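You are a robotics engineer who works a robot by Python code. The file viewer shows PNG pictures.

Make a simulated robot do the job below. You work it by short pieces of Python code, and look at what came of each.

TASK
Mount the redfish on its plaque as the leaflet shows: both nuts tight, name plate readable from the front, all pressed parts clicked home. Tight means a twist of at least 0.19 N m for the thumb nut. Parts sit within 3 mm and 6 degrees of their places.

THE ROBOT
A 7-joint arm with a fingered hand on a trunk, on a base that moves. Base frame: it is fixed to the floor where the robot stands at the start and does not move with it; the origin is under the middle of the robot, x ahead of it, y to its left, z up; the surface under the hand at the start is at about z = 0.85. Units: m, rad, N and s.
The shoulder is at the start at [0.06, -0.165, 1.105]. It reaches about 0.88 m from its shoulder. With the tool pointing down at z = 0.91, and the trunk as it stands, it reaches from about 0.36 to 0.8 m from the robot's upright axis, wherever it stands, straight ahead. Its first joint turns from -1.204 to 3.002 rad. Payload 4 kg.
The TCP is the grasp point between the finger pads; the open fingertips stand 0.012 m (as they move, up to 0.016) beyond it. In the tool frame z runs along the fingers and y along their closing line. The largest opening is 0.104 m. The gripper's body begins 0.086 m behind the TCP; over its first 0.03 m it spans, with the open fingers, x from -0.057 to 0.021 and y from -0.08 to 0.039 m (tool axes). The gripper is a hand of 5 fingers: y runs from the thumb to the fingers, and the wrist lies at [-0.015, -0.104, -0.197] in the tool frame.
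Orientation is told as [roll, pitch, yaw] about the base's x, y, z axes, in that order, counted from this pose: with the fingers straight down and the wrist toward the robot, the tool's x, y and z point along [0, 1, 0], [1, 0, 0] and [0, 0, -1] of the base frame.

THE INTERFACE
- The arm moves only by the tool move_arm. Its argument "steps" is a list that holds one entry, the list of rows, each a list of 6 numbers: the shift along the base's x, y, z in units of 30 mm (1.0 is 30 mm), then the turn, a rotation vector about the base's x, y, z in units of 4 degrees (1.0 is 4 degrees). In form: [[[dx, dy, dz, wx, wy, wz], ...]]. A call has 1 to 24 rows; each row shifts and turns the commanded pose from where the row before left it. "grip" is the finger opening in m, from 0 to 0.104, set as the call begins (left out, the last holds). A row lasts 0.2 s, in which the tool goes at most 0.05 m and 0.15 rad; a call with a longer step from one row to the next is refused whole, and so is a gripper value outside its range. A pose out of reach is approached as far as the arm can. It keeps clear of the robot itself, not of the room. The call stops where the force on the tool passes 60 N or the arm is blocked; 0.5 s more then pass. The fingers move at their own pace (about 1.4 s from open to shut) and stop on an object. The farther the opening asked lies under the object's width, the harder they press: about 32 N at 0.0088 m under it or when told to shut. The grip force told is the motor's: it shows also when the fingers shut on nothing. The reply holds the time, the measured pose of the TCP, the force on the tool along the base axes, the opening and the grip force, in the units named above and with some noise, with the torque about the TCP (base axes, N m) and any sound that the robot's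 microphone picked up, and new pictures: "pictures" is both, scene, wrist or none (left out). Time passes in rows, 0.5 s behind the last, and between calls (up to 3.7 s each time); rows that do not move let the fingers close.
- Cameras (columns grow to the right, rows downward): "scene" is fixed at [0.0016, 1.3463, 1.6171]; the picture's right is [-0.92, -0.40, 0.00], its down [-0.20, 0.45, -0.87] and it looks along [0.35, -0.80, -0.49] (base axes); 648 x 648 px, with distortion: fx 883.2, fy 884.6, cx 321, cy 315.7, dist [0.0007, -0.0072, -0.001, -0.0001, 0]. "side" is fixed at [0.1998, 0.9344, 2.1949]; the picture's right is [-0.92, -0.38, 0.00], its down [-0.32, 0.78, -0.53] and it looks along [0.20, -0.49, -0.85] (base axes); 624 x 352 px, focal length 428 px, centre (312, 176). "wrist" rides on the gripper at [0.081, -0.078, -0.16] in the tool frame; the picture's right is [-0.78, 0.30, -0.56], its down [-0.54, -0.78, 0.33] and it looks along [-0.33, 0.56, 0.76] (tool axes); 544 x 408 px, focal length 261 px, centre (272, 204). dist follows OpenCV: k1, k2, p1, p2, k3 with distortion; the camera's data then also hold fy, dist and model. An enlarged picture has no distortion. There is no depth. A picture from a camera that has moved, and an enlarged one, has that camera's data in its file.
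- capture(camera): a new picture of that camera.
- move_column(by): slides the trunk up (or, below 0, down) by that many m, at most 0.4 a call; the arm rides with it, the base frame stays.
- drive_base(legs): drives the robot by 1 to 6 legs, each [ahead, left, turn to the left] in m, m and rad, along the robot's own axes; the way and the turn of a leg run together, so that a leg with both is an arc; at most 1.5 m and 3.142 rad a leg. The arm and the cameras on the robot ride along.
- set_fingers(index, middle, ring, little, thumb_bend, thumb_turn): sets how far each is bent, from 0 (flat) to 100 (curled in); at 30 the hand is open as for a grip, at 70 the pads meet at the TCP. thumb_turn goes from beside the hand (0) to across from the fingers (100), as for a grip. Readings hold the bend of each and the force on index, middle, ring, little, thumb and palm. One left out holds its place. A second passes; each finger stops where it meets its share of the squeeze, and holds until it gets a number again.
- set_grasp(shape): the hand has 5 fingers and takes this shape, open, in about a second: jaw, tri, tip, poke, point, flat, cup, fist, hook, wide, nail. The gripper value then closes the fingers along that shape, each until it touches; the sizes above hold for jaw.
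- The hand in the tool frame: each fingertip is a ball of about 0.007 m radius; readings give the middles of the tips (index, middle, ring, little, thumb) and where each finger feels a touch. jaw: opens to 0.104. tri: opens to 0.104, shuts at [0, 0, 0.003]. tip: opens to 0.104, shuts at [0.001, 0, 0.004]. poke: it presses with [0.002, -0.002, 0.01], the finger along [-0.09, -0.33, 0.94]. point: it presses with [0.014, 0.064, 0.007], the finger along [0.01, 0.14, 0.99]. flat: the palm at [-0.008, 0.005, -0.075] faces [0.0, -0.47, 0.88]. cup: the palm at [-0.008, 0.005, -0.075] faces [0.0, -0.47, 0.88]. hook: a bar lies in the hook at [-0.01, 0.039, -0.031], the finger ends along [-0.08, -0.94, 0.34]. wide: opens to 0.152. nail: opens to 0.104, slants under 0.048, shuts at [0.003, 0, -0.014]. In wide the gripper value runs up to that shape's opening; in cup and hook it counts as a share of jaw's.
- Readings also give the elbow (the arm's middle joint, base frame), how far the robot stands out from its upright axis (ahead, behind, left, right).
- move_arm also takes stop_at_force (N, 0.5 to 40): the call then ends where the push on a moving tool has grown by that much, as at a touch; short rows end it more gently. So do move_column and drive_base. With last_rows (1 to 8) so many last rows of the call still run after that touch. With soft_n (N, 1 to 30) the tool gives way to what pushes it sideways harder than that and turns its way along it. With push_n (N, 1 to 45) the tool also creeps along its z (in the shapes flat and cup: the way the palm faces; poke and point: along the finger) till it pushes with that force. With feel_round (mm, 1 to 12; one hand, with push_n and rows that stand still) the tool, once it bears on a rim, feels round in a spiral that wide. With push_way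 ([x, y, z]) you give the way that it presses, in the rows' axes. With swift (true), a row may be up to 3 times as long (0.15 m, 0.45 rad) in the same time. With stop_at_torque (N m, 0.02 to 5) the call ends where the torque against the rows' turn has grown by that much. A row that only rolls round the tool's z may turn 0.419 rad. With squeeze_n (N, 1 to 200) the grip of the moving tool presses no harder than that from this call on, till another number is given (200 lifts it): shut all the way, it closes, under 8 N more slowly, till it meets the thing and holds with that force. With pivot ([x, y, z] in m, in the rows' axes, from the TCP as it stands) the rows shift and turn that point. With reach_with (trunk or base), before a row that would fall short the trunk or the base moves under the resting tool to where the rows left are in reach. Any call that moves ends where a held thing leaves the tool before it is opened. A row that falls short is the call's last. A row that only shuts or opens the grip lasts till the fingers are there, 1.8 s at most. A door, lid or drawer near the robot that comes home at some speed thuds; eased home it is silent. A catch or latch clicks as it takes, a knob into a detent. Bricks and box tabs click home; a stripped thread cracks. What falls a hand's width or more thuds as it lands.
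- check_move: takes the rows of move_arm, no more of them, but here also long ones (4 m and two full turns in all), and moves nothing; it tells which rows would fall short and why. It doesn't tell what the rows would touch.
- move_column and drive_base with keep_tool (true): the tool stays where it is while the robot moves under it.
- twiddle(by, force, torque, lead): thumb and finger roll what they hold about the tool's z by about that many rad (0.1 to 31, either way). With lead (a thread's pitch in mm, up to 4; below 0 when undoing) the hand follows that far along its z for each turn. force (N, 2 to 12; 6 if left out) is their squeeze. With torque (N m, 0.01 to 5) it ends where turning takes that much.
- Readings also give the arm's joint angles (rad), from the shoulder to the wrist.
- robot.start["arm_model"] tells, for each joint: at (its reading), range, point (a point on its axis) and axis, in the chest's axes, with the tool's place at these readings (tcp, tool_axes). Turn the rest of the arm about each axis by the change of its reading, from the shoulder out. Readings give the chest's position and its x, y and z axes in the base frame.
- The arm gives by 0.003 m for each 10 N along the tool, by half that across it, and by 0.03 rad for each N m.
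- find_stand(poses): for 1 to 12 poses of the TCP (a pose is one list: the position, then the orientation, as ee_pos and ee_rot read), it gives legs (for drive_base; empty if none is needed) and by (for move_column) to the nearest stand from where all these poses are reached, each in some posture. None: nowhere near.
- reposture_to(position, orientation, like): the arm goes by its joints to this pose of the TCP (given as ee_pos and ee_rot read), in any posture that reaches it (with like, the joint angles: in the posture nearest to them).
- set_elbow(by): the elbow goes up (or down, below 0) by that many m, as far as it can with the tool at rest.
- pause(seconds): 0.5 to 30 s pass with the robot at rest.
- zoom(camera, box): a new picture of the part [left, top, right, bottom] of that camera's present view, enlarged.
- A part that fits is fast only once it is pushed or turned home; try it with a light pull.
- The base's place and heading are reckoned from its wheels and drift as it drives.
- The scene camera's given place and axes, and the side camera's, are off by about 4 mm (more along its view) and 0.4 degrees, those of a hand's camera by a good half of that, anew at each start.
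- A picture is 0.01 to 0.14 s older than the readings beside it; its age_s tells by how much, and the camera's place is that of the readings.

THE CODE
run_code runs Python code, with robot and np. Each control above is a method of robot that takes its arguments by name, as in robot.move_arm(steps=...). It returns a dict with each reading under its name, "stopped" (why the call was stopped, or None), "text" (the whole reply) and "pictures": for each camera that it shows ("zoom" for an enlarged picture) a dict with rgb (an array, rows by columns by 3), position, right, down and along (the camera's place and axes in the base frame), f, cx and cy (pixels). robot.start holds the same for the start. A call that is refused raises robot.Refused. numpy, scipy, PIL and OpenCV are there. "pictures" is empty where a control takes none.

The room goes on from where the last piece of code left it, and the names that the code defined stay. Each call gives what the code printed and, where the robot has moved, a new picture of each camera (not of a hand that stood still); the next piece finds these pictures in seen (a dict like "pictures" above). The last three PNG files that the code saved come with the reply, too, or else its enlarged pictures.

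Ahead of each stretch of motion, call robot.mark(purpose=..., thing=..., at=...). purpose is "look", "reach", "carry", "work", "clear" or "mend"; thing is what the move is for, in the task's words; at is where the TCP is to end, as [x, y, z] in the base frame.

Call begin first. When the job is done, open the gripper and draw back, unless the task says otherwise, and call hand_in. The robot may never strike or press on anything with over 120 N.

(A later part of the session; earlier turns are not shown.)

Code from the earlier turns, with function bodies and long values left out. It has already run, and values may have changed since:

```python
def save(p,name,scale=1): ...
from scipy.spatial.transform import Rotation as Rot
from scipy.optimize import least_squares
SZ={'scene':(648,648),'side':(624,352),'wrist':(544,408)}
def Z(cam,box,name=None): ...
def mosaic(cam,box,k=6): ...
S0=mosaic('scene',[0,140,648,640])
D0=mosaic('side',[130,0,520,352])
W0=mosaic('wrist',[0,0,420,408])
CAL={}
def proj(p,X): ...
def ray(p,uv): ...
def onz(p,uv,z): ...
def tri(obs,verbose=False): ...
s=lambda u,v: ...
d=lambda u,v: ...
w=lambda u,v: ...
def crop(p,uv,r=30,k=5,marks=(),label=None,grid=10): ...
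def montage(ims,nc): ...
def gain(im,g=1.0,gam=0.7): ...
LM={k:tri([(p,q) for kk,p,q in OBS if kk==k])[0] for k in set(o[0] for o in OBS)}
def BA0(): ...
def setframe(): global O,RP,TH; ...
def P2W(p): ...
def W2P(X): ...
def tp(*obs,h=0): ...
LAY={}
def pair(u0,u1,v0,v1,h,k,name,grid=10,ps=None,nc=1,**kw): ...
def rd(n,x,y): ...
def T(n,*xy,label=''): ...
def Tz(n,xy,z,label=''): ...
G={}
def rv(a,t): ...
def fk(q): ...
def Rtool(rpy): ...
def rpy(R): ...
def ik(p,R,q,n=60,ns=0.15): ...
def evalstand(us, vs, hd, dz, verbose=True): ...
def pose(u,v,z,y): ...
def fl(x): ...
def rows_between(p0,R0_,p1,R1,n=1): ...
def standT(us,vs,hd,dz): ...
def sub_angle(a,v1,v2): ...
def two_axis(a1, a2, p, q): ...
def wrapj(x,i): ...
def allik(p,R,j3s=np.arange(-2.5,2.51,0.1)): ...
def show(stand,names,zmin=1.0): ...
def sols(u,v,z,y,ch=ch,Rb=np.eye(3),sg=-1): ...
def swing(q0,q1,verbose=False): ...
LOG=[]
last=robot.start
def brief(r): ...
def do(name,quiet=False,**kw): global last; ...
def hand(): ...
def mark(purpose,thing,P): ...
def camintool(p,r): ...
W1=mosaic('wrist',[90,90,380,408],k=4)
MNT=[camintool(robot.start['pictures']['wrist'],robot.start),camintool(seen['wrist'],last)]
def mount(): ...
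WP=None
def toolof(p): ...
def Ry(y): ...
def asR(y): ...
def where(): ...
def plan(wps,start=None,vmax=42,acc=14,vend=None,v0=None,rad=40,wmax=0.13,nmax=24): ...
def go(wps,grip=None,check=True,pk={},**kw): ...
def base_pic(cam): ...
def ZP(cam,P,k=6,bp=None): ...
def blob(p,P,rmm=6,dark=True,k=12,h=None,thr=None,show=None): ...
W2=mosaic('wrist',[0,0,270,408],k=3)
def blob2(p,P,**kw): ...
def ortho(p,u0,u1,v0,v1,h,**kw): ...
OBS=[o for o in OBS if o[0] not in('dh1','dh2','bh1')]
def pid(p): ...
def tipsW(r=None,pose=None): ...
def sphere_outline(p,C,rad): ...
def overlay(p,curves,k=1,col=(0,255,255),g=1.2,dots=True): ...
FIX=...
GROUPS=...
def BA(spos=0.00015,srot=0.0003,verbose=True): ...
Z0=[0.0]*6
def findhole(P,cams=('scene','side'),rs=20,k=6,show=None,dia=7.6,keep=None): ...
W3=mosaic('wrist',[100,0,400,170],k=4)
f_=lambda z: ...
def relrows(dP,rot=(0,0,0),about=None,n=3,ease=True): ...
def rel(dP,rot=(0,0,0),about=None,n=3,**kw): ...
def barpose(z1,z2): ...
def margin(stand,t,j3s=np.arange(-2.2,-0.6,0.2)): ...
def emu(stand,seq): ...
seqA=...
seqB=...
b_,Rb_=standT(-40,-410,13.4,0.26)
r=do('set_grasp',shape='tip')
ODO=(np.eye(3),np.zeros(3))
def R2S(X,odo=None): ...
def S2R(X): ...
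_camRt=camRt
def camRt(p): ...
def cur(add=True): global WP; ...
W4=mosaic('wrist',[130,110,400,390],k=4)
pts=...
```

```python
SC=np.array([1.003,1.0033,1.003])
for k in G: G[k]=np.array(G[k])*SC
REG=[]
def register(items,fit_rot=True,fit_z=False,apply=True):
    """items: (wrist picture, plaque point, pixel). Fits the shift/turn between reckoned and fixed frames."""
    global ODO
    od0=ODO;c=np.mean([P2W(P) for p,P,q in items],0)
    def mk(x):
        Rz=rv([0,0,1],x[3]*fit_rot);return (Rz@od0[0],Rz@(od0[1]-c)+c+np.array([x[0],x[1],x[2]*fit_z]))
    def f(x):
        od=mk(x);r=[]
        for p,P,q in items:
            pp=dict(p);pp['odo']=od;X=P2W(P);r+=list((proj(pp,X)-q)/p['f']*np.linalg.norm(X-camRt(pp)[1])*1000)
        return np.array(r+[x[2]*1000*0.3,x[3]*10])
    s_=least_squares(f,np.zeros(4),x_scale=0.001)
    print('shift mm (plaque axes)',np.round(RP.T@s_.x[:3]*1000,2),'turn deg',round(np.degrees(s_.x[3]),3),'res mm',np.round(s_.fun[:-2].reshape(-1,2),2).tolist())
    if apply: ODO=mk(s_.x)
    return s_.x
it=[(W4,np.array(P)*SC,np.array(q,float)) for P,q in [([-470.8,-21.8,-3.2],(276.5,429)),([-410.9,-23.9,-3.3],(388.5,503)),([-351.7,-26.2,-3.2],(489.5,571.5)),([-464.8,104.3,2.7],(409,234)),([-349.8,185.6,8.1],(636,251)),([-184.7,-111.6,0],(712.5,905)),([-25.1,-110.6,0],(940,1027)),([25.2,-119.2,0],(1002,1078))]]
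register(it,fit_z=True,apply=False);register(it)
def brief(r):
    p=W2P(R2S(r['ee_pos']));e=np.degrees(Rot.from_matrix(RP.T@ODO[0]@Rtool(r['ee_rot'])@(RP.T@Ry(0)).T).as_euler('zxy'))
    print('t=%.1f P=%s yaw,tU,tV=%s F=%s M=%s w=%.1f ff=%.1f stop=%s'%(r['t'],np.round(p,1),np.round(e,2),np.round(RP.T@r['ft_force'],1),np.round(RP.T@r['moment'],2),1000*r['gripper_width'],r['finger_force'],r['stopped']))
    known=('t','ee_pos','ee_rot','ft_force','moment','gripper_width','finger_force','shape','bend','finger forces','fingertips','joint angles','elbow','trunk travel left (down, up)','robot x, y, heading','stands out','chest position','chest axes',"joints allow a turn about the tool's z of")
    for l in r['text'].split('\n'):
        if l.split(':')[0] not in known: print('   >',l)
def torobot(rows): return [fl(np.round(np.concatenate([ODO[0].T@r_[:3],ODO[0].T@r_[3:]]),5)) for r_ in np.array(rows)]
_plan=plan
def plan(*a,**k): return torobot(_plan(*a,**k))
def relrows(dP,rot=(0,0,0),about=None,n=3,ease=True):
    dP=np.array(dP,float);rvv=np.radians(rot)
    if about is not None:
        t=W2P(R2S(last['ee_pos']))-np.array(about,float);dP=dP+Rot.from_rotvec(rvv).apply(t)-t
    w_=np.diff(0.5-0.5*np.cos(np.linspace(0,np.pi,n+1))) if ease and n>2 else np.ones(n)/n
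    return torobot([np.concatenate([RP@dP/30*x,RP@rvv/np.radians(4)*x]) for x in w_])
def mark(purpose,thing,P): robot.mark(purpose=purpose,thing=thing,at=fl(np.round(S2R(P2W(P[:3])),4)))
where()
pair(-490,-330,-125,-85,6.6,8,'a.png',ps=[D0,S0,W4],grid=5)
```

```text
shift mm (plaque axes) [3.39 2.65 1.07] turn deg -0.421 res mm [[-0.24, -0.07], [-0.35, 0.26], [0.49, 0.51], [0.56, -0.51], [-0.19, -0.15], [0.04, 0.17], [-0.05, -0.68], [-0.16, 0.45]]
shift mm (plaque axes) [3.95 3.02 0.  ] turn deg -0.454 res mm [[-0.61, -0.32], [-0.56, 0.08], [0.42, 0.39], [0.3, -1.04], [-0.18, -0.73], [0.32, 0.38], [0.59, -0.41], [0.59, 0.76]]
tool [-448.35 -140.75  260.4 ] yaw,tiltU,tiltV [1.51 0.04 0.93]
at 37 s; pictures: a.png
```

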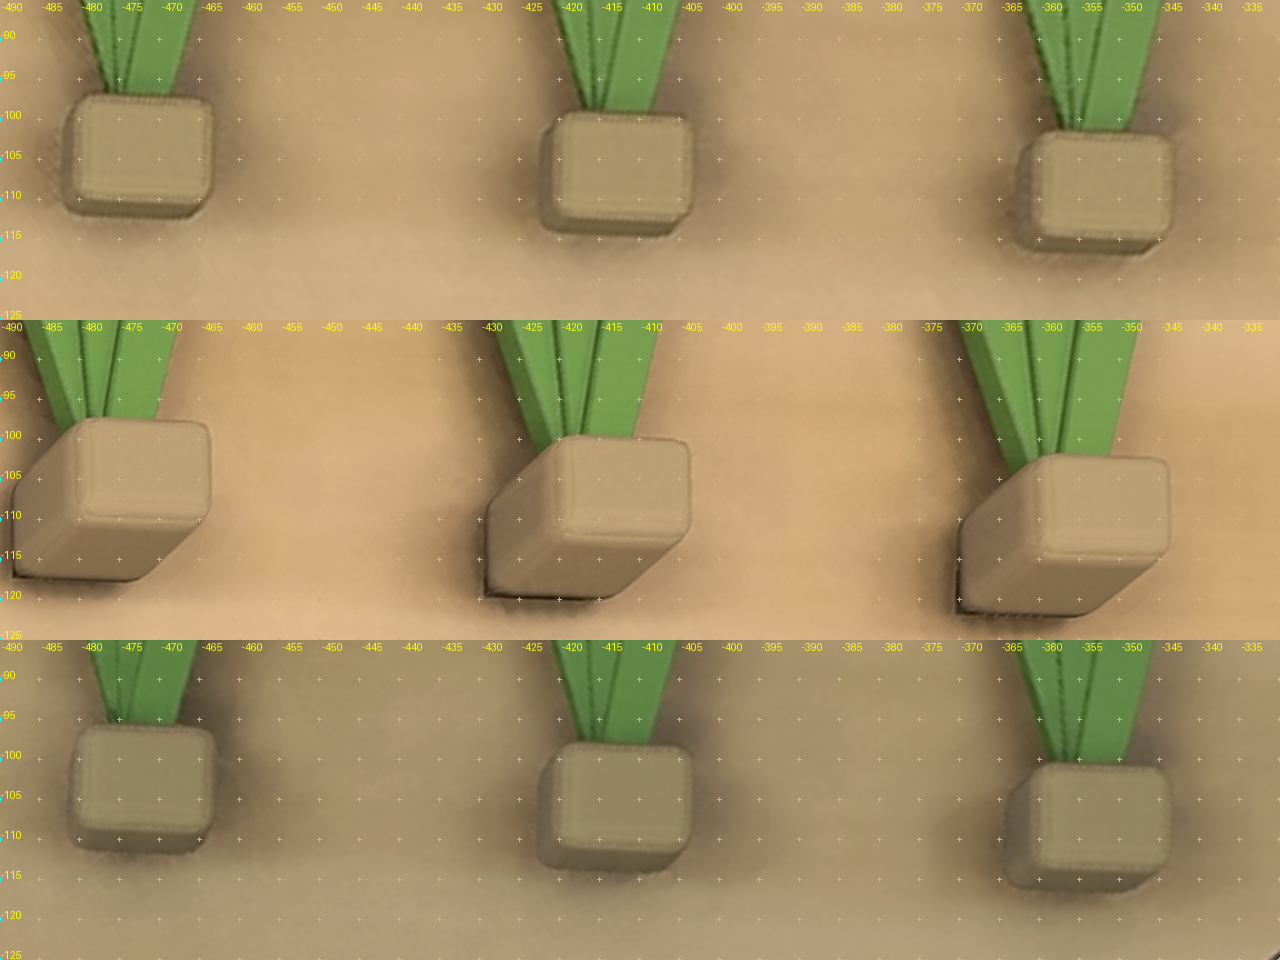

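```python
GR=[np.array([-472.0,-103.9,6.4]),np.array([-412.1,-106.1,6.4]),np.array([-352.1,-108.3,6.4])]
mark('reach','sea grass',(-472,-104,6.5))
r=go([(-468,-108,90,80),(-472,-103.9,28,88)],grip=0.034);hand()
def shots(P,ks=(8,8,3),name='a.png',cams=('scene','side','wrist'),curves=None):
    ps=[ZP(c,P,k=k) for c,k in zip(cams,ks)]
    ims=[overlay(p,curves(p) if curves else [],g=1.1) for p in ps]
    h=ims[0].shape[0]
    o=np.zeros((max(h,sum(i.shape[0] for i in ims[1:])),ims[0].shape[1]+max(i.shape[1] for i in ims[1:]),3),np.uint8)
    o[:h,:ims[0].shape[1]]=ims[0];y=0
    for im in ims[1:]: o[y:y+im.shape[0],ims[0].shape[1]:ims[0].shape[1]+im.shape[1]]=im;y+=im.shape[0]
    save(o,name);return ps
ps_=cur();tw=tipsW(pose=ps_)
ps=shots([-472,-104,15],ks=(7,7,3),curves=lambda p:[sphere_outline(p,c,0.007) for c in tw[[0,4]]]+[proj(p,P2W(GR[0]))+np.array([[0,0],[1,0],[-1,0],[0,1],[0,-1]])])
```

```text
16 rows
t=42.6 P=[-471.1 -104.2   27.1] yaw,tU,tV=[88.19  0.    0.11] F=[-0.2 -0.1  0.2] M=[ 0.01 -0.02  0.03] w=32.8 ff=0.0 stop=None
tool [-470.83 -104.73   27.25] yaw,tiltU,tiltV [88.16 -0.02  0.19]
bend [57.0, 93.0, 95.0, 96.0, 57.0, 100.0] forces [0.0, 0.1, 0.0, 0.0, 0.0, 0.0] 
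tips [[-0.2, 24.3, 4.1], [-8.9, -4.3, -47.2], [-25.4, -6.8, -56.2], [-35.6, -7.8, -62.0], [-0.3, -25.2, 2.7]] 
q [1.297, 0.113, -2.056, 1.447, 1.096, -0.408, 0.33] elbow [0.318, 0.2657, 1.2606] chest [-0.0601, 0.4539, 1.3635]
at 43 s; pictures: scene, wrist, side, a.png
```

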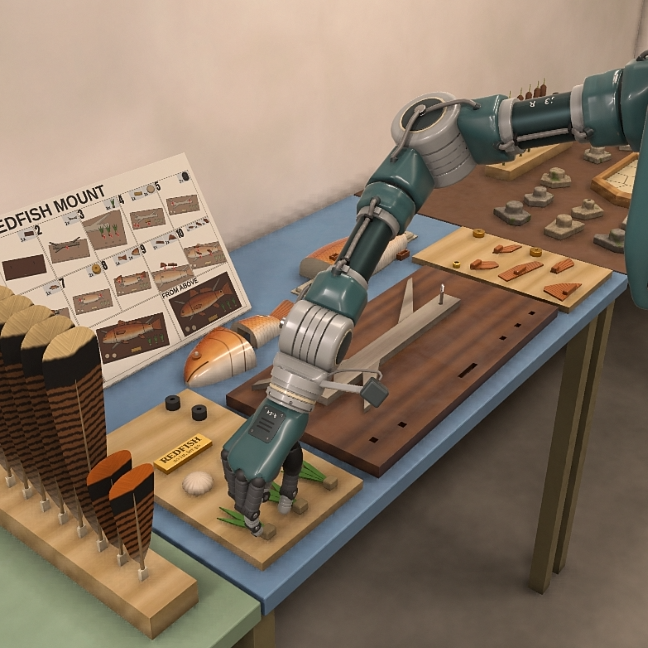

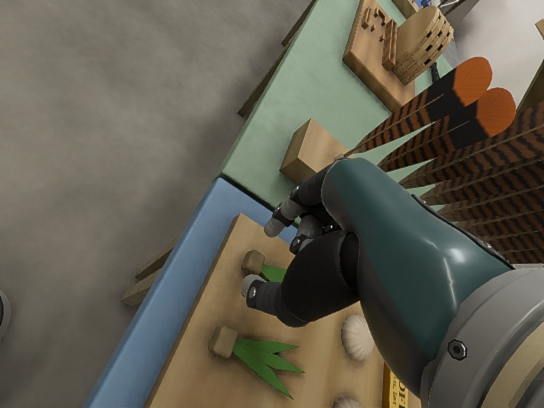

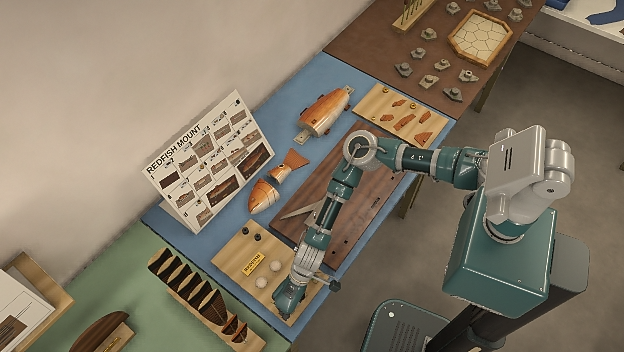

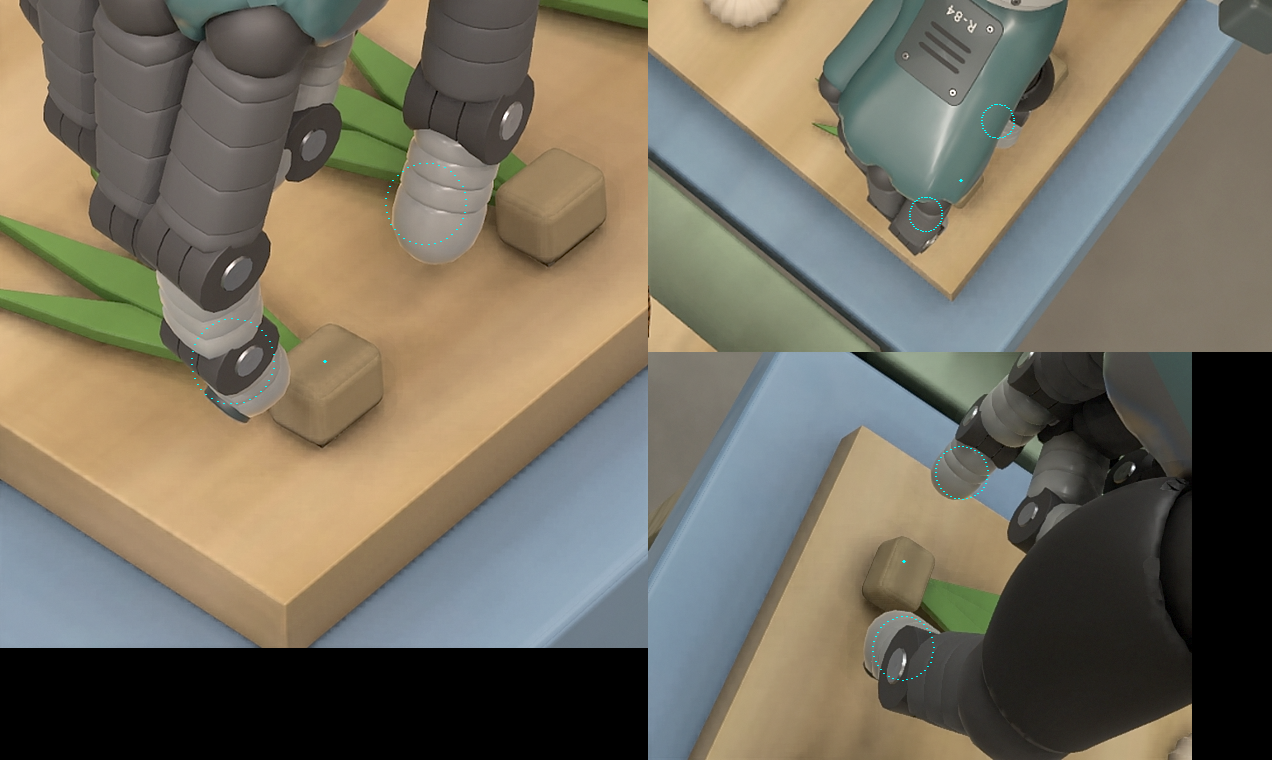

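```python
V5=dict(r=last,tips=np.array(last['fingertips']))
F5s=ZP('scene',[-472,-106,18],k=12);F5w=ZP('wrist',[-474,-106,14],k=5);F5d=ZP('side',[-460,-106,24],k=12)
W5=mosaic('wrist',[190,195,420,408],k=4)
save(gain(F5s['rgb'],1.1),'a.png',1.5);save(gain(F5w['rgb'],1.2),'b.png',2)
pair(-525,-395,-140,-10,-6.1,5,'c.png',ps=[W5,D0],nc=2)
```

```text
at 43 s; pictures: a.png, b.png, c.png
```

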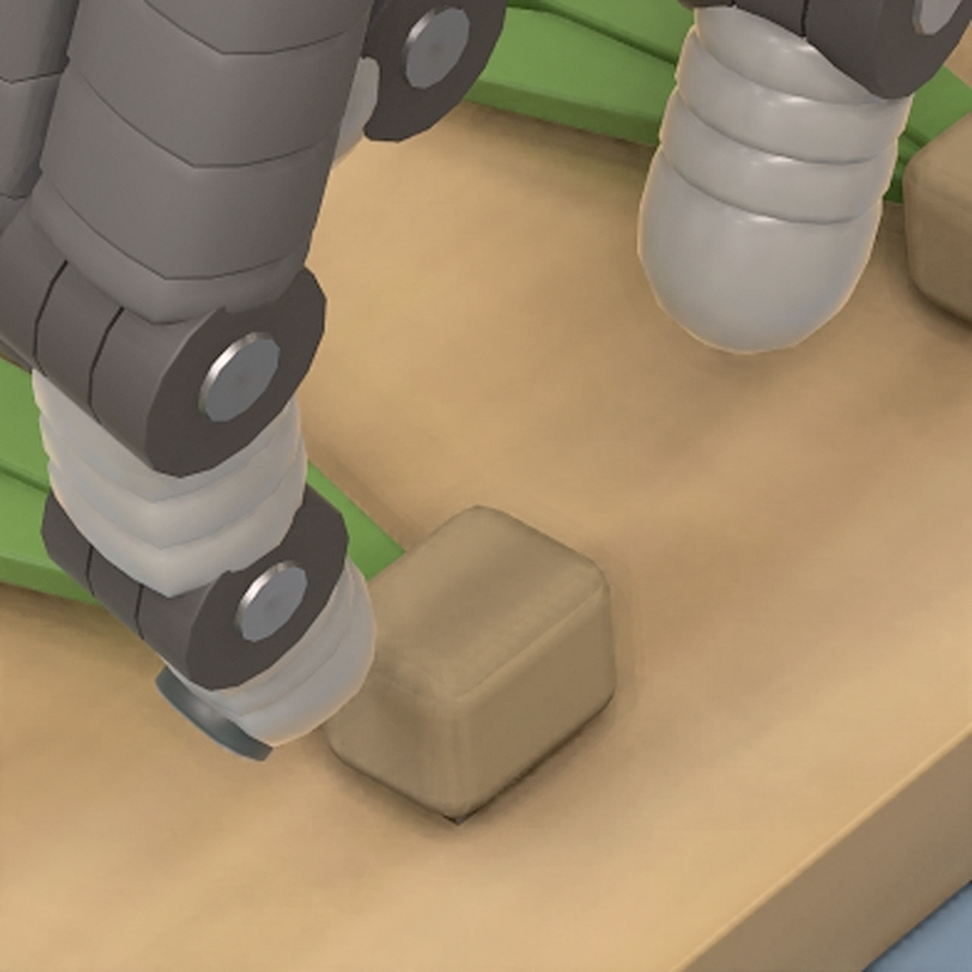

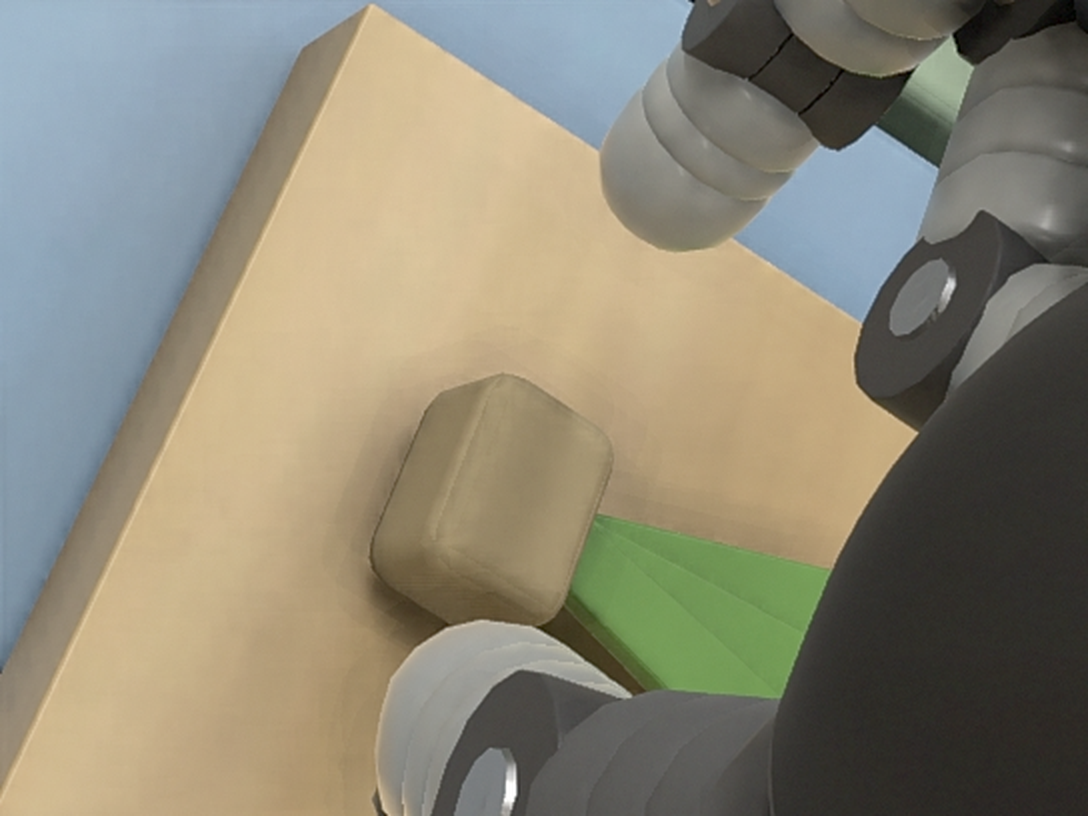

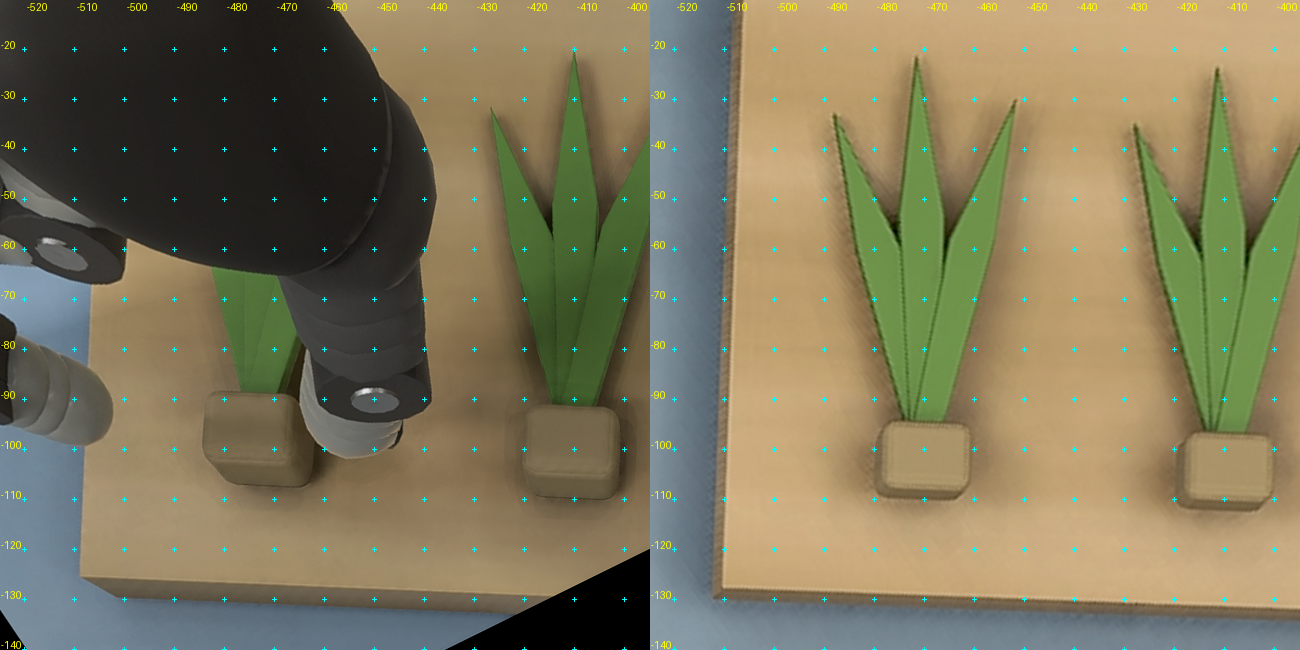

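```python
print(np.array([m[0] for m in MNT]).round(2).tolist());print(np.std([m[0] for m in MNT],0))
for n_,kw,r_ in LOG: print(n_,r_['robot x, y, heading'],r_['chest position'])
# new landmarks
def lm(nm,P,obs):
    LM[nm]=P2W(P)
    for p,q in obs: OBS.append((nm,p,np.array(q,float)))
def so(p,P): return (p,proj(p,P2W(P)))
LAYc=LAY['c']
P=Tz('c',(722,588),-6.1);lm('TL3',P,[so(D0,P),rd('c',80,576),(W4,(48,600))])
P=np.array([-410.9,-23.9,-3.3])*SC;lm('tipM',P,[so(D0,P),so(S0,P),rd('c',574,52),(W4,(388.5,503))])
P=np.array([-470.8,-21.8,-3.2])*SC;lm('tipL',P,[so(D0,P),so(S0,P),(W4,(276.5,429))])
lm('grM',GR[1],[so(D0,GR[1]),so(S0,GR[1]),rd('c',571,439)]);lm('grL',GR[0],[so(D0,GR[0]),so(S0,GR[0]),rd('c',251,427)])
P=np.array([-464.8,104.3,2.7])*SC;lm('npFL',P,[so(D0,P),so(S0,P),(W4,(409,234))])
P=np.array([-349.8,185.6,8.1])*SC;lm('sp1',P,[so(D0,P),so(S0,P),(W4,(636,251))])
OBS.append(('h2',W4,np.array([712.5,905])))
GROUPS[1].append('TL3')
VIEW={}  # reported camera position -> stand number
for k,p,q in OBS:
    if p['cam']=='wrist': VIEW[pid(p)]=1 if p in () or p is W4 or p is W5 else 0
tw2=np.array([[6.5,38.0,3.9],[-11.5,38.1,3.3],[-27.0,39.1,-0.6],[-41.9,39.4,-12.1],[0.0,-38.3,3.3]])/1000
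TIPO=[(pid(W2),tw2[[0,1,2,4,0,1,2,4,3][i]],p,q) for i,(p,X,q) in enumerate(FIX)]
t5=V5['tips']
TIPO+=[(pid(W5),t5[4],F5s,np.array([760,234])/1.5),(pid(W5),t5[0],F5s,np.array([275,646])/1.5),(pid(W5),t5[0],F5w,np.array([685,167])/2),(pid(W5),t5[4],F5w,np.array([492,736])/2)]
PIC={pid(p):p for k,p,q in OBS if p['cam']=='wrist'}
def BA2(sp=0.0006,sr=0.0015):
    global ODO
    names=sorted(LM);views=sorted(PIC);nv=len(views);cams=['scene','side','wrist'];o=21+6*nv
    T0={v:toolof(PIC[v]) for v in views};tm,Rm=mount()
    x0=np.concatenate([np.concatenate([CAL[c] for c in cams]),[ODO[1][0],ODO[1][1],np.arctan2(ODO[0][1,0],ODO[0][0,0])],np.zeros(6*nv)]+[LM[n] for n in names])
    def f(x):
        P={n:x[o+3*i:o+3+3*i] for i,n in enumerate(names)};r=[]
        for i,c in enumerate(cams): CAL[c]=x[6*i:6*i+6]
        od=(rv([0,0,1],x[20]),np.array([x[18],x[19],0]));TT={};PP={}
        for j,v in enumerate(views):
            p,R=T0[v];e=x[21+6*j:27+6*j]
            if VIEW[v]: p=od[0]@p+od[1];R=od[0]@R
            p=p+e[:3];R=Rot.from_rotvec(e[3:]).as_matrix()@R;TT[v]=(p,R)
            Rc=(R@Rm).T;PP[v]=dict(position=p+R@tm,right=Rc[0],down=Rc[1],along=Rc[2],odo=(np.eye(3),np.zeros(3)))
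        def pic(p): return {**p,**PP[pid(p)]} if p['cam']=='wrist' else p
        for k,p,q in OBS: r+=list((proj(pic(p),P[k])-q)/(0.4 if k[:2] not in('gr','ti','TL','np','sp') else 0.8))
        for v,t,p,q in TIPO:
            X=TT[v][0]+TT[v][1]@t;pp=pic(p);r+=list((proj(pp,X)-q)/p['f']*np.linalg.norm(X-pp['position'])/0.0006)
        for c,sp_,sr_ in [('scene',[.004,.004,.008],.007),('side',[.004,.004,.008],.007),('wrist',[.0024,.0024,.004],.004)]:
            r+=list(CAL[c][:3]/sp_)+list(CAL[c][3:]/sr_)
        r+=list((x[21:o].reshape(-1,6)/([sp]*3+[sr]*3)).ravel())
        for grp in GROUPS:
            zs=np.array([P[g][2] for g in grp]); r+=list((zs-zs.mean())/0.00015)
        r+=list((P['A']+P['C']-P['B']-P['D'])[:2]/0.0003); r.append(np.dot(P['A']-P['B'],P['C']-P['B'])/0.6/0.0003)
        f.od=od;f.TT=TT
        return np.array(r)
    s_=least_squares(f,x0,x_scale=0.001,max_nfev=15); r=f(s_.x);ODO=f.od
    for i,n in enumerate(names): LM[n]=s_.x[o+3*i:o+3+3*i]
    n2=2*len(OBS);print('cost',s_.cost)
    for (k,p,q),e in zip(OBS,r[:n2].reshape(-1,2)):
        if np.abs(e).max()>2: print(k,p['cam'],e)
    print('tips res mm',np.round(r[n2:n2+2*len(TIPO)].reshape(-1,2)*0.6,2).tolist())
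    cov=np.linalg.inv(s_.jac.T@s_.jac);sd=np.sqrt(np.diag(cov))
    for i,c in enumerate(cams): print(c,CAL[c][:3]*1000,np.degrees(CAL[c][3:]),'sd',sd[6*i:6*i+3]*1000)
    setframe()
    for v,e in zip(views,s_.x[21:o].reshape(-1,6)): print(VIEW[v],np.round(W2P(f.TT[v][0]),1),np.round(RP.T@e[:3]*1000,2),np.round(np.degrees(RP.T@e[3:]),2))
    print(O,np.degrees(TH),np.round(W2P(LM['A']),2));return f.TT
TT=BA2();where()
```

```text
[[79.9, -78.78, -159.36], [80.45, -78.03, -160.22], [79.0, -78.26, -159.0], [80.15, -78.98, -160.3], [80.65, -78.51, -160.74], [81.17, -76.99, -160.89], [82.73, -79.88, -161.14], [79.76, -78.72, -159.75], [80.1, -79.46, -160.0], [81.64, -79.53, -160.46]]
[1.007  0.7959 0.6416]
reposture_to [0.0019, 0.0019, 0.002] [0.0018, -0.0011, 1.1049]
move_arm [0.0019, 0.0019, 0.002] [0.0039, -0.0015, 1.1049]
move_arm [0.0019, 0.0019, 0.002] [0.0039, -0.0016, 1.1051]
move_arm [0.0019, 0.0019, 0.002] [0.004, -0.0015, 1.1051]
move_arm [0.0019, 0.0019, 0.002] [0.002, -0.0007, 1.1049]
move_arm [0.0019, 0.0019, 0.002] [0.0035, -0.0001, 1.1066]
move_arm [0.0019, 0.0019, 0.002] [0.0022, 0.0003, 1.1121]
move_arm [0.0019, 0.0019, 0.002] [0.0024, 0.0004, 1.112]
move_column [0.0019, 0.0019, 0.002] [0.0047, -0.0006, 1.3626]
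drive_base [-0.064, 0.4539, -0.011] [-0.0598, 0.4525, 1.3627]
set_grasp [-0.064, 0.4544, -0.011] [-0.0602, 0.4536, 1.3628]
move_arm [-0.064, 0.4544, -0.011] [-0.0601, 0.4539, 1.3635]
 [-510.6 -127.6   -6.1]
cost 50.67080367679438
D side [-2.1349 -0.4566]
tips res mm [[-0.54, -0.15], [0.13, 0.37], [-0.37, -0.12], [0.13, 0.17], [-0.73, 0.67], [0.3, -0.21], [-0.36, -0.43], [0.23, -0.16], [-0.44, 1.44], [-0.03, -0.72], [-0.79, -1.04], [0.53, -0.53], [0.08, 0.87]]
scene [-3.204 -1.682 -8.344] [-0.2762  0.1791  0.3952] sd [1.5601 0.7386 1.7569]
side [ 1.018  -0.2009 -2.6656] [-0.0956  0.0597 -0.0338] sd [1.7024 1.3837 1.7707]
wrist [ 0.8477 -1.8883 -0.026 ] [ 0.0106 -0.0145  0.0501] sd [0.2929 0.3083 0.477 ]
0 [ -30.  -171.9  312.8] [-0.31  0.41  0.05] [ 0.02  0.01 -0.01]
1 [-449.8 -142.9  261.5] [-0.04  0.75  0.58] [ 0.1   0.01 -0.03]
1 [-472.2 -108.6   28.1] [ 0.04 -0.75 -0.04] [ 0.09 -0.06  0.03]
0 [-26.   20.4  72.9] [ 0.64 -0.77 -0.78] [-0.07  0.01  0.05]
0 [151.7 148.4 198.9] [0.13 0.68 0.35] [ 0.    0.04 -0.07]
0 [286.6 400.7  44.6] [-0.41 -0.34 -0.21] [0.01 0.   0.01]
[0.3809 0.1542 0.8698] -13.402046047192208 [-285.28  139.91   -0.04]
tool [-472.49 -107.32   27.95] yaw,tiltU,tiltV [88.25 -0.02  0.19]
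at 43 s; pictures: none, as the robot has not moved
```

```python
EST=dict(p=TT[pid(W5)][0].copy(),R=TT[pid(W5)][1].copy(),vp=0.25**2,vr=0.06**2)
PAIRS=[]
def meas():
    global WP
    WP=robot.capture(camera='wrist')['pictures']['wrist'];WP['cam']='wrist'
    p,R=toolof(WP);p=(p+np.array(last['ee_pos']))/2
    R2=Rtool(last['ee_rot']);R=Rot.from_rotvec(0.5*Rot.from_matrix(R2@R.T).as_rotvec()).as_matrix()@R
    return p,R
MEAS=meas();PAIRS.append((MEAS[0],EST['p'].copy(),1.0));PAIRS.append((toolof(W4)[0],TT[pid(W4)][0].copy(),0.6))
def do(name,quiet=False,**kw):
    global last,MEAS
    r=getattr(robot,name)(**kw);LOG.append((name,kw,{k:v for k,v in r.items() if k!='pictures'}));last=r
    E=EST;free=np.linalg.norm(r['ft_force'])<3.5 and not r['stopped'] and not any(k in kw for k in('push_n','soft_n','feel_round','pivot')) and name in('move_arm','set_grasp','set_fingers','pause') and not E.get('loaded')
    if name=='move_arm' and free:
        rows=np.array(kw['steps'][0]);d_=ODO[0]@rows[:,:3].sum(0)*0.03;E['p']=E['p']+d_
        for w_ in rows[:,3:]: E['R']=Rot.from_rotvec(ODO[0]@w_*np.radians(4)).as_matrix()@E['R']
        L=np.linalg.norm(d_)*1000;E['vp']+=min(0.7,0.08+0.004*L)**2;E['vr']+=min(0.15,0.02+0.001*L)**2
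    elif not free: E['vp']=100;E['vr']=100
    E['loaded']=np.linalg.norm(r['ft_force'])>=3.5
    MEAS=meas();pm=R2S(MEAS[0]);Rm_=ODO[0]@MEAS[1]
    inn=np.linalg.norm(pm-E['p'])*1000
    if inn>3.2 and free: print('   (large innovation %.1f mm)'%inn);E['vp']+=inn**2/3
    k=E['vp']/(E['vp']+0.55**2);E['p']=E['p']+k*(pm-E['p']);E['vp']*=1-k
    k=E['vr']/(E['vr']+0.08**2);E['R']=Rot.from_rotvec(k*Rot.from_matrix(Rm_@E['R'].T).as_rotvec()).as_matrix()@E['R'];E['vr']*=1-k
    if not quiet: brief(r)
    return r
def cur(add=False): return EST['p'],EST['R']
def eul(R): return np.degrees(Rot.from_matrix(RP.T@R@(RP.T@Ry(0)).T).as_euler('zxy'))
def brief(r):
    print('t=%.1f P=%s yaw,tU,tV=%s F=%s M=%s w=%.1f ff=%.1f stop=%s'%(r['t'],np.round(W2P(EST['p']),1),np.round(eul(EST['R']),2),np.round(RP.T@r['ft_force'],1),np.round(RP.T@r['moment'],2),1000*r['gripper_width'],r['finger_force'],r['stopped']))
    known=('t','ee_pos','ee_rot','ft_force','moment','gripper_width','finger_force','shape','bend','finger forces','fingertips','joint angles','elbow','trunk travel left (down, up)','robot x, y, heading','stands out','chest position','chest axes',"joints allow a turn about the tool's z of")
    for l in r['text'].split('\n'):
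        if l.split(':')[0] not in known: print('   >',l)
def where(): return W2P(EST['p']),EST['R']
def relrows(dP,rot=(0,0,0),about=None,n=3,ease=True):
    dP=np.array(dP,float);rvv=np.radians(rot)
    if about is not None:
        t=W2P(EST['p'])-np.array(about,float);dP=dP+Rot.from_rotvec(rvv).apply(t)-t
    w_=np.diff(0.5-0.5*np.cos(np.linspace(0,np.pi,n+1))) if ease and n>2 else np.ones(n)/n
    return torobot([np.concatenate([RP@dP/30*x,RP@rvv/np.radians(4)*x]) for x in w_])
def estpic(p):
    """give a wrist picture the filtered pose"""
    if p['cam']!='wrist': return p
    tm,Rm=mount();Rc=(EST['R']@Rm).T
    return {**p,'position':EST['p']+EST['R']@tm,'right':Rc[0],'down':Rc[1],'along':Rc[2],'odo':(np.eye(3),np.zeros(3))}
def ZP(cam,P,k=6,bp=None):
    if bp is None: bp=BPS[cam] if cam!='wrist' else estpic(WP)
    q=proj(bp,P2W(P));W,H=SZ[cam];w_,h_=W/k,H/k
    x=min(max(q[0]-w_/2,0),W-w_);y=min(max(q[1]-h_/2,0),H-h_)
    return estpic(Z(cam,[x,y,x+w_,y+h_]))
BPS={c:base_pic(c) for c in('scene','side')}
def base_pic(c): return BPS[c] if c!='wrist' else estpic(WP)
r=go([(-472,-103.9,18,88),(-472,-103.9,6.6,88)],pk=dict(vmax=12,acc=6,rad=6))
r=do('move_arm',steps=[[Z0]],grip=0.0,squeeze_n=16);hand()
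ps=shots([-472,-104,3],ks=(9,8,4))
```

```text
4 rows
t=44.0 P=[-472.4 -103.7    6.7] yaw,tU,tV=[87.92  0.02  0.04] F=[-0.4 -0.3  2.9] M=[-0.    0.1  -0.03] w=33.2 ff=0.0 stop=None
   > touch: [[0.0035, 0.0251, 0.0121], -, -, -, -]
t=45.3 P=[-472.4 -103.4    6.6] yaw,tU,tV=[87.85  0.04  0.04] F=[-0.4 -0.7  2.8] M=[ 0.01  0.06 -0.01] w=13.2 ff=15.5 stop=None
   > mean force: [0.29, 0.69, 3.36]
   > touch: [[0.0009, 0.01, 0.0061], -, -, -, [0.0, -0.0104, 0.0028]]
bend [65.0, 94.0, 96.0, 97.0, 64.0, 100.0] forces [11.2, 0.0, 0.1, 0.0, 8.7, 0.0] 
tips [[1.2, 13.0, 4.4], [-8.9, -3.4, -48.7], [-24.4, -7.0, -56.8], [-37.1, -8.3, -63.2], [0.7, -14.7, 3.3]] 
q [1.243, 0.099, -2.047, 1.374, 1.112, -0.389, 0.272] elbow [0.3138, 0.2688, 1.2425] chest [-0.0594, 0.4536, 1.3626]
at 45 s; pictures: scene, wrist, side, a.png
```

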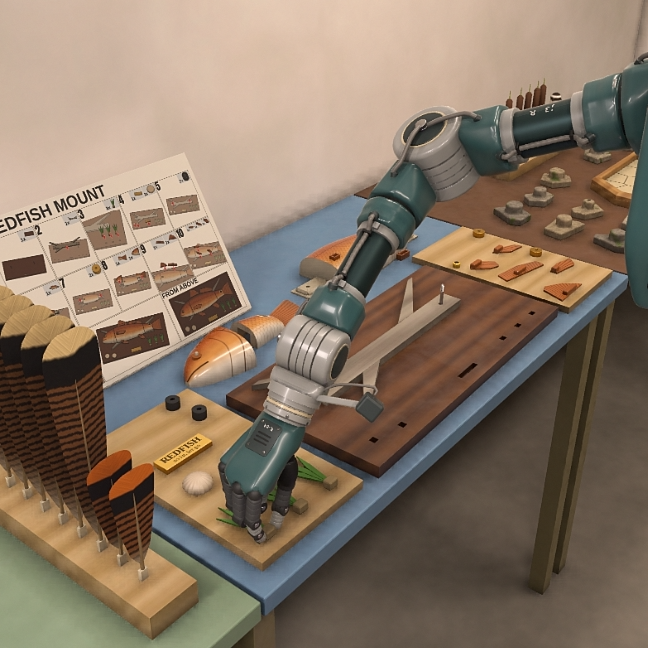

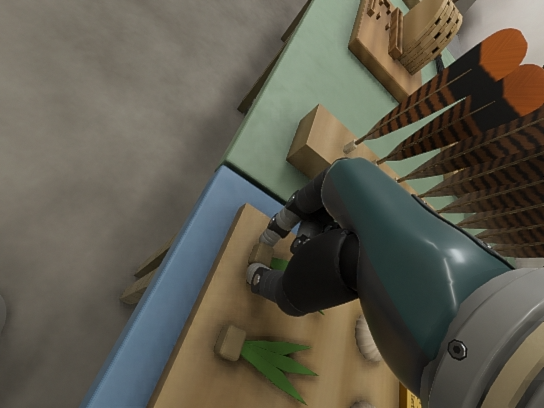

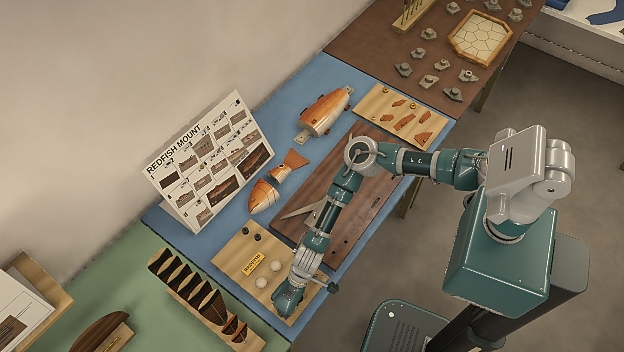

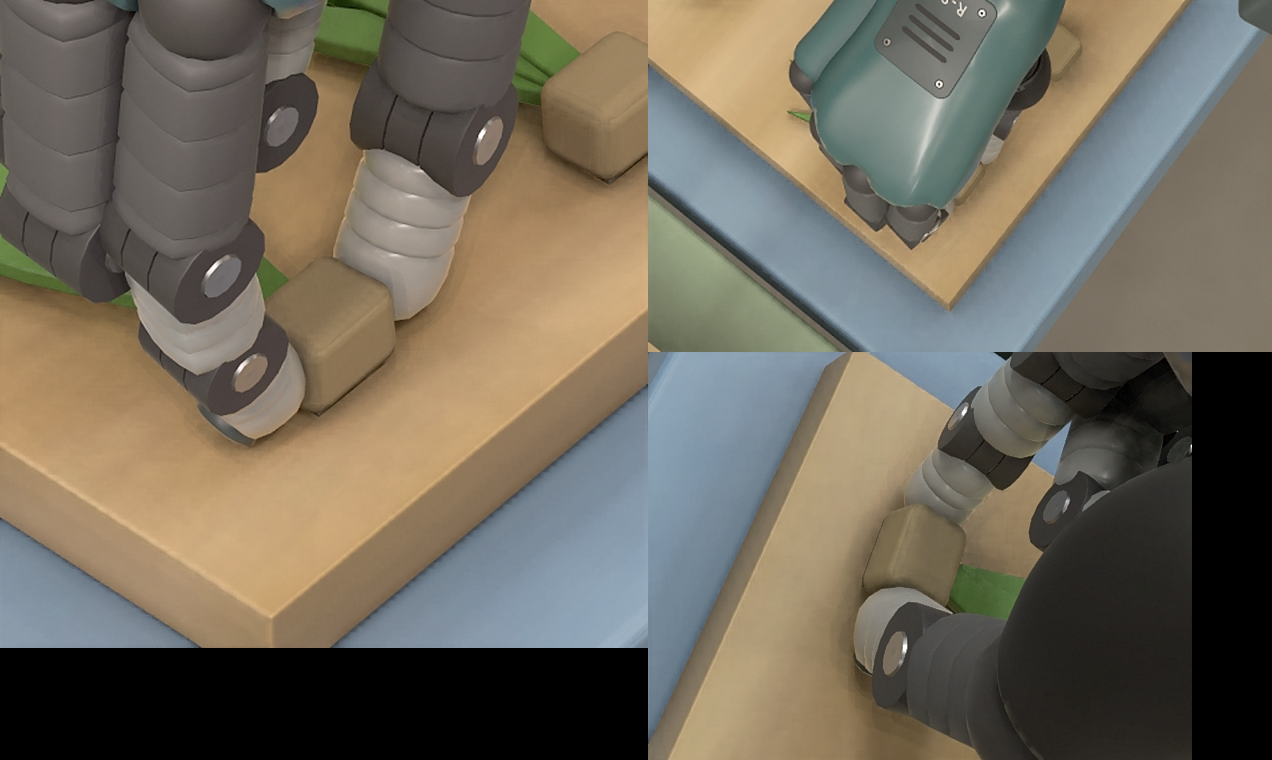

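```python
HG=[W2P(LM[k]) for k in('g1','g2','g3')];print(HG)
mark('carry','sea grass',(235.2,-112.1,12.7))
r=go([(-472.3,-103.5,58,88),(232,-112,58,90),(235.0,-111.8,29,90)],pk=dict(rad=[30,28]));hand()
ps=shots([235,-112,10],ks=(10,10,4))
```

```text
[array([ 124.9839, -112.0669,   -0.0494]), array([ 179.9063, -112.0934,   -0.0219]), array([ 235.1883, -112.1104,   -0.0693])]
22 rows
t=50.9 P=[ 234.7 -111.1   29.7] yaw,tU,tV=[90.04  0.11 -0.13] F=[-0.8  0.2  0. ] M=[-0.03  0.01  0.02] w=12.2 ff=15.7 stop=None
   > touch: [[0.0013, 0.0081, 0.0039], -, -, -, [0.0012, -0.0106, 0.0026]]
bend [65.0, 100.0, 100.0, 100.0, 64.0, 100.0] forces [14.2, 0.1, 0.0, 0.0, 14.2, 0.0] 
tips [[1.2, 11.7, 3.6], [-8.3, -3.0, -58.9], [-24.5, -4.8, -65.0], [-36.6, -5.0, -70.3], [0.1, -15.5, 3.5]] 
q [1.105, 1.517, -2.011, 1.278, 2.672, -0.986, -2.269] elbow [0.0229, -0.0499, 1.3393] chest [-0.0618, 0.4482, 1.3636]
at 51 s; pictures: scene, wrist, side, a.png
```

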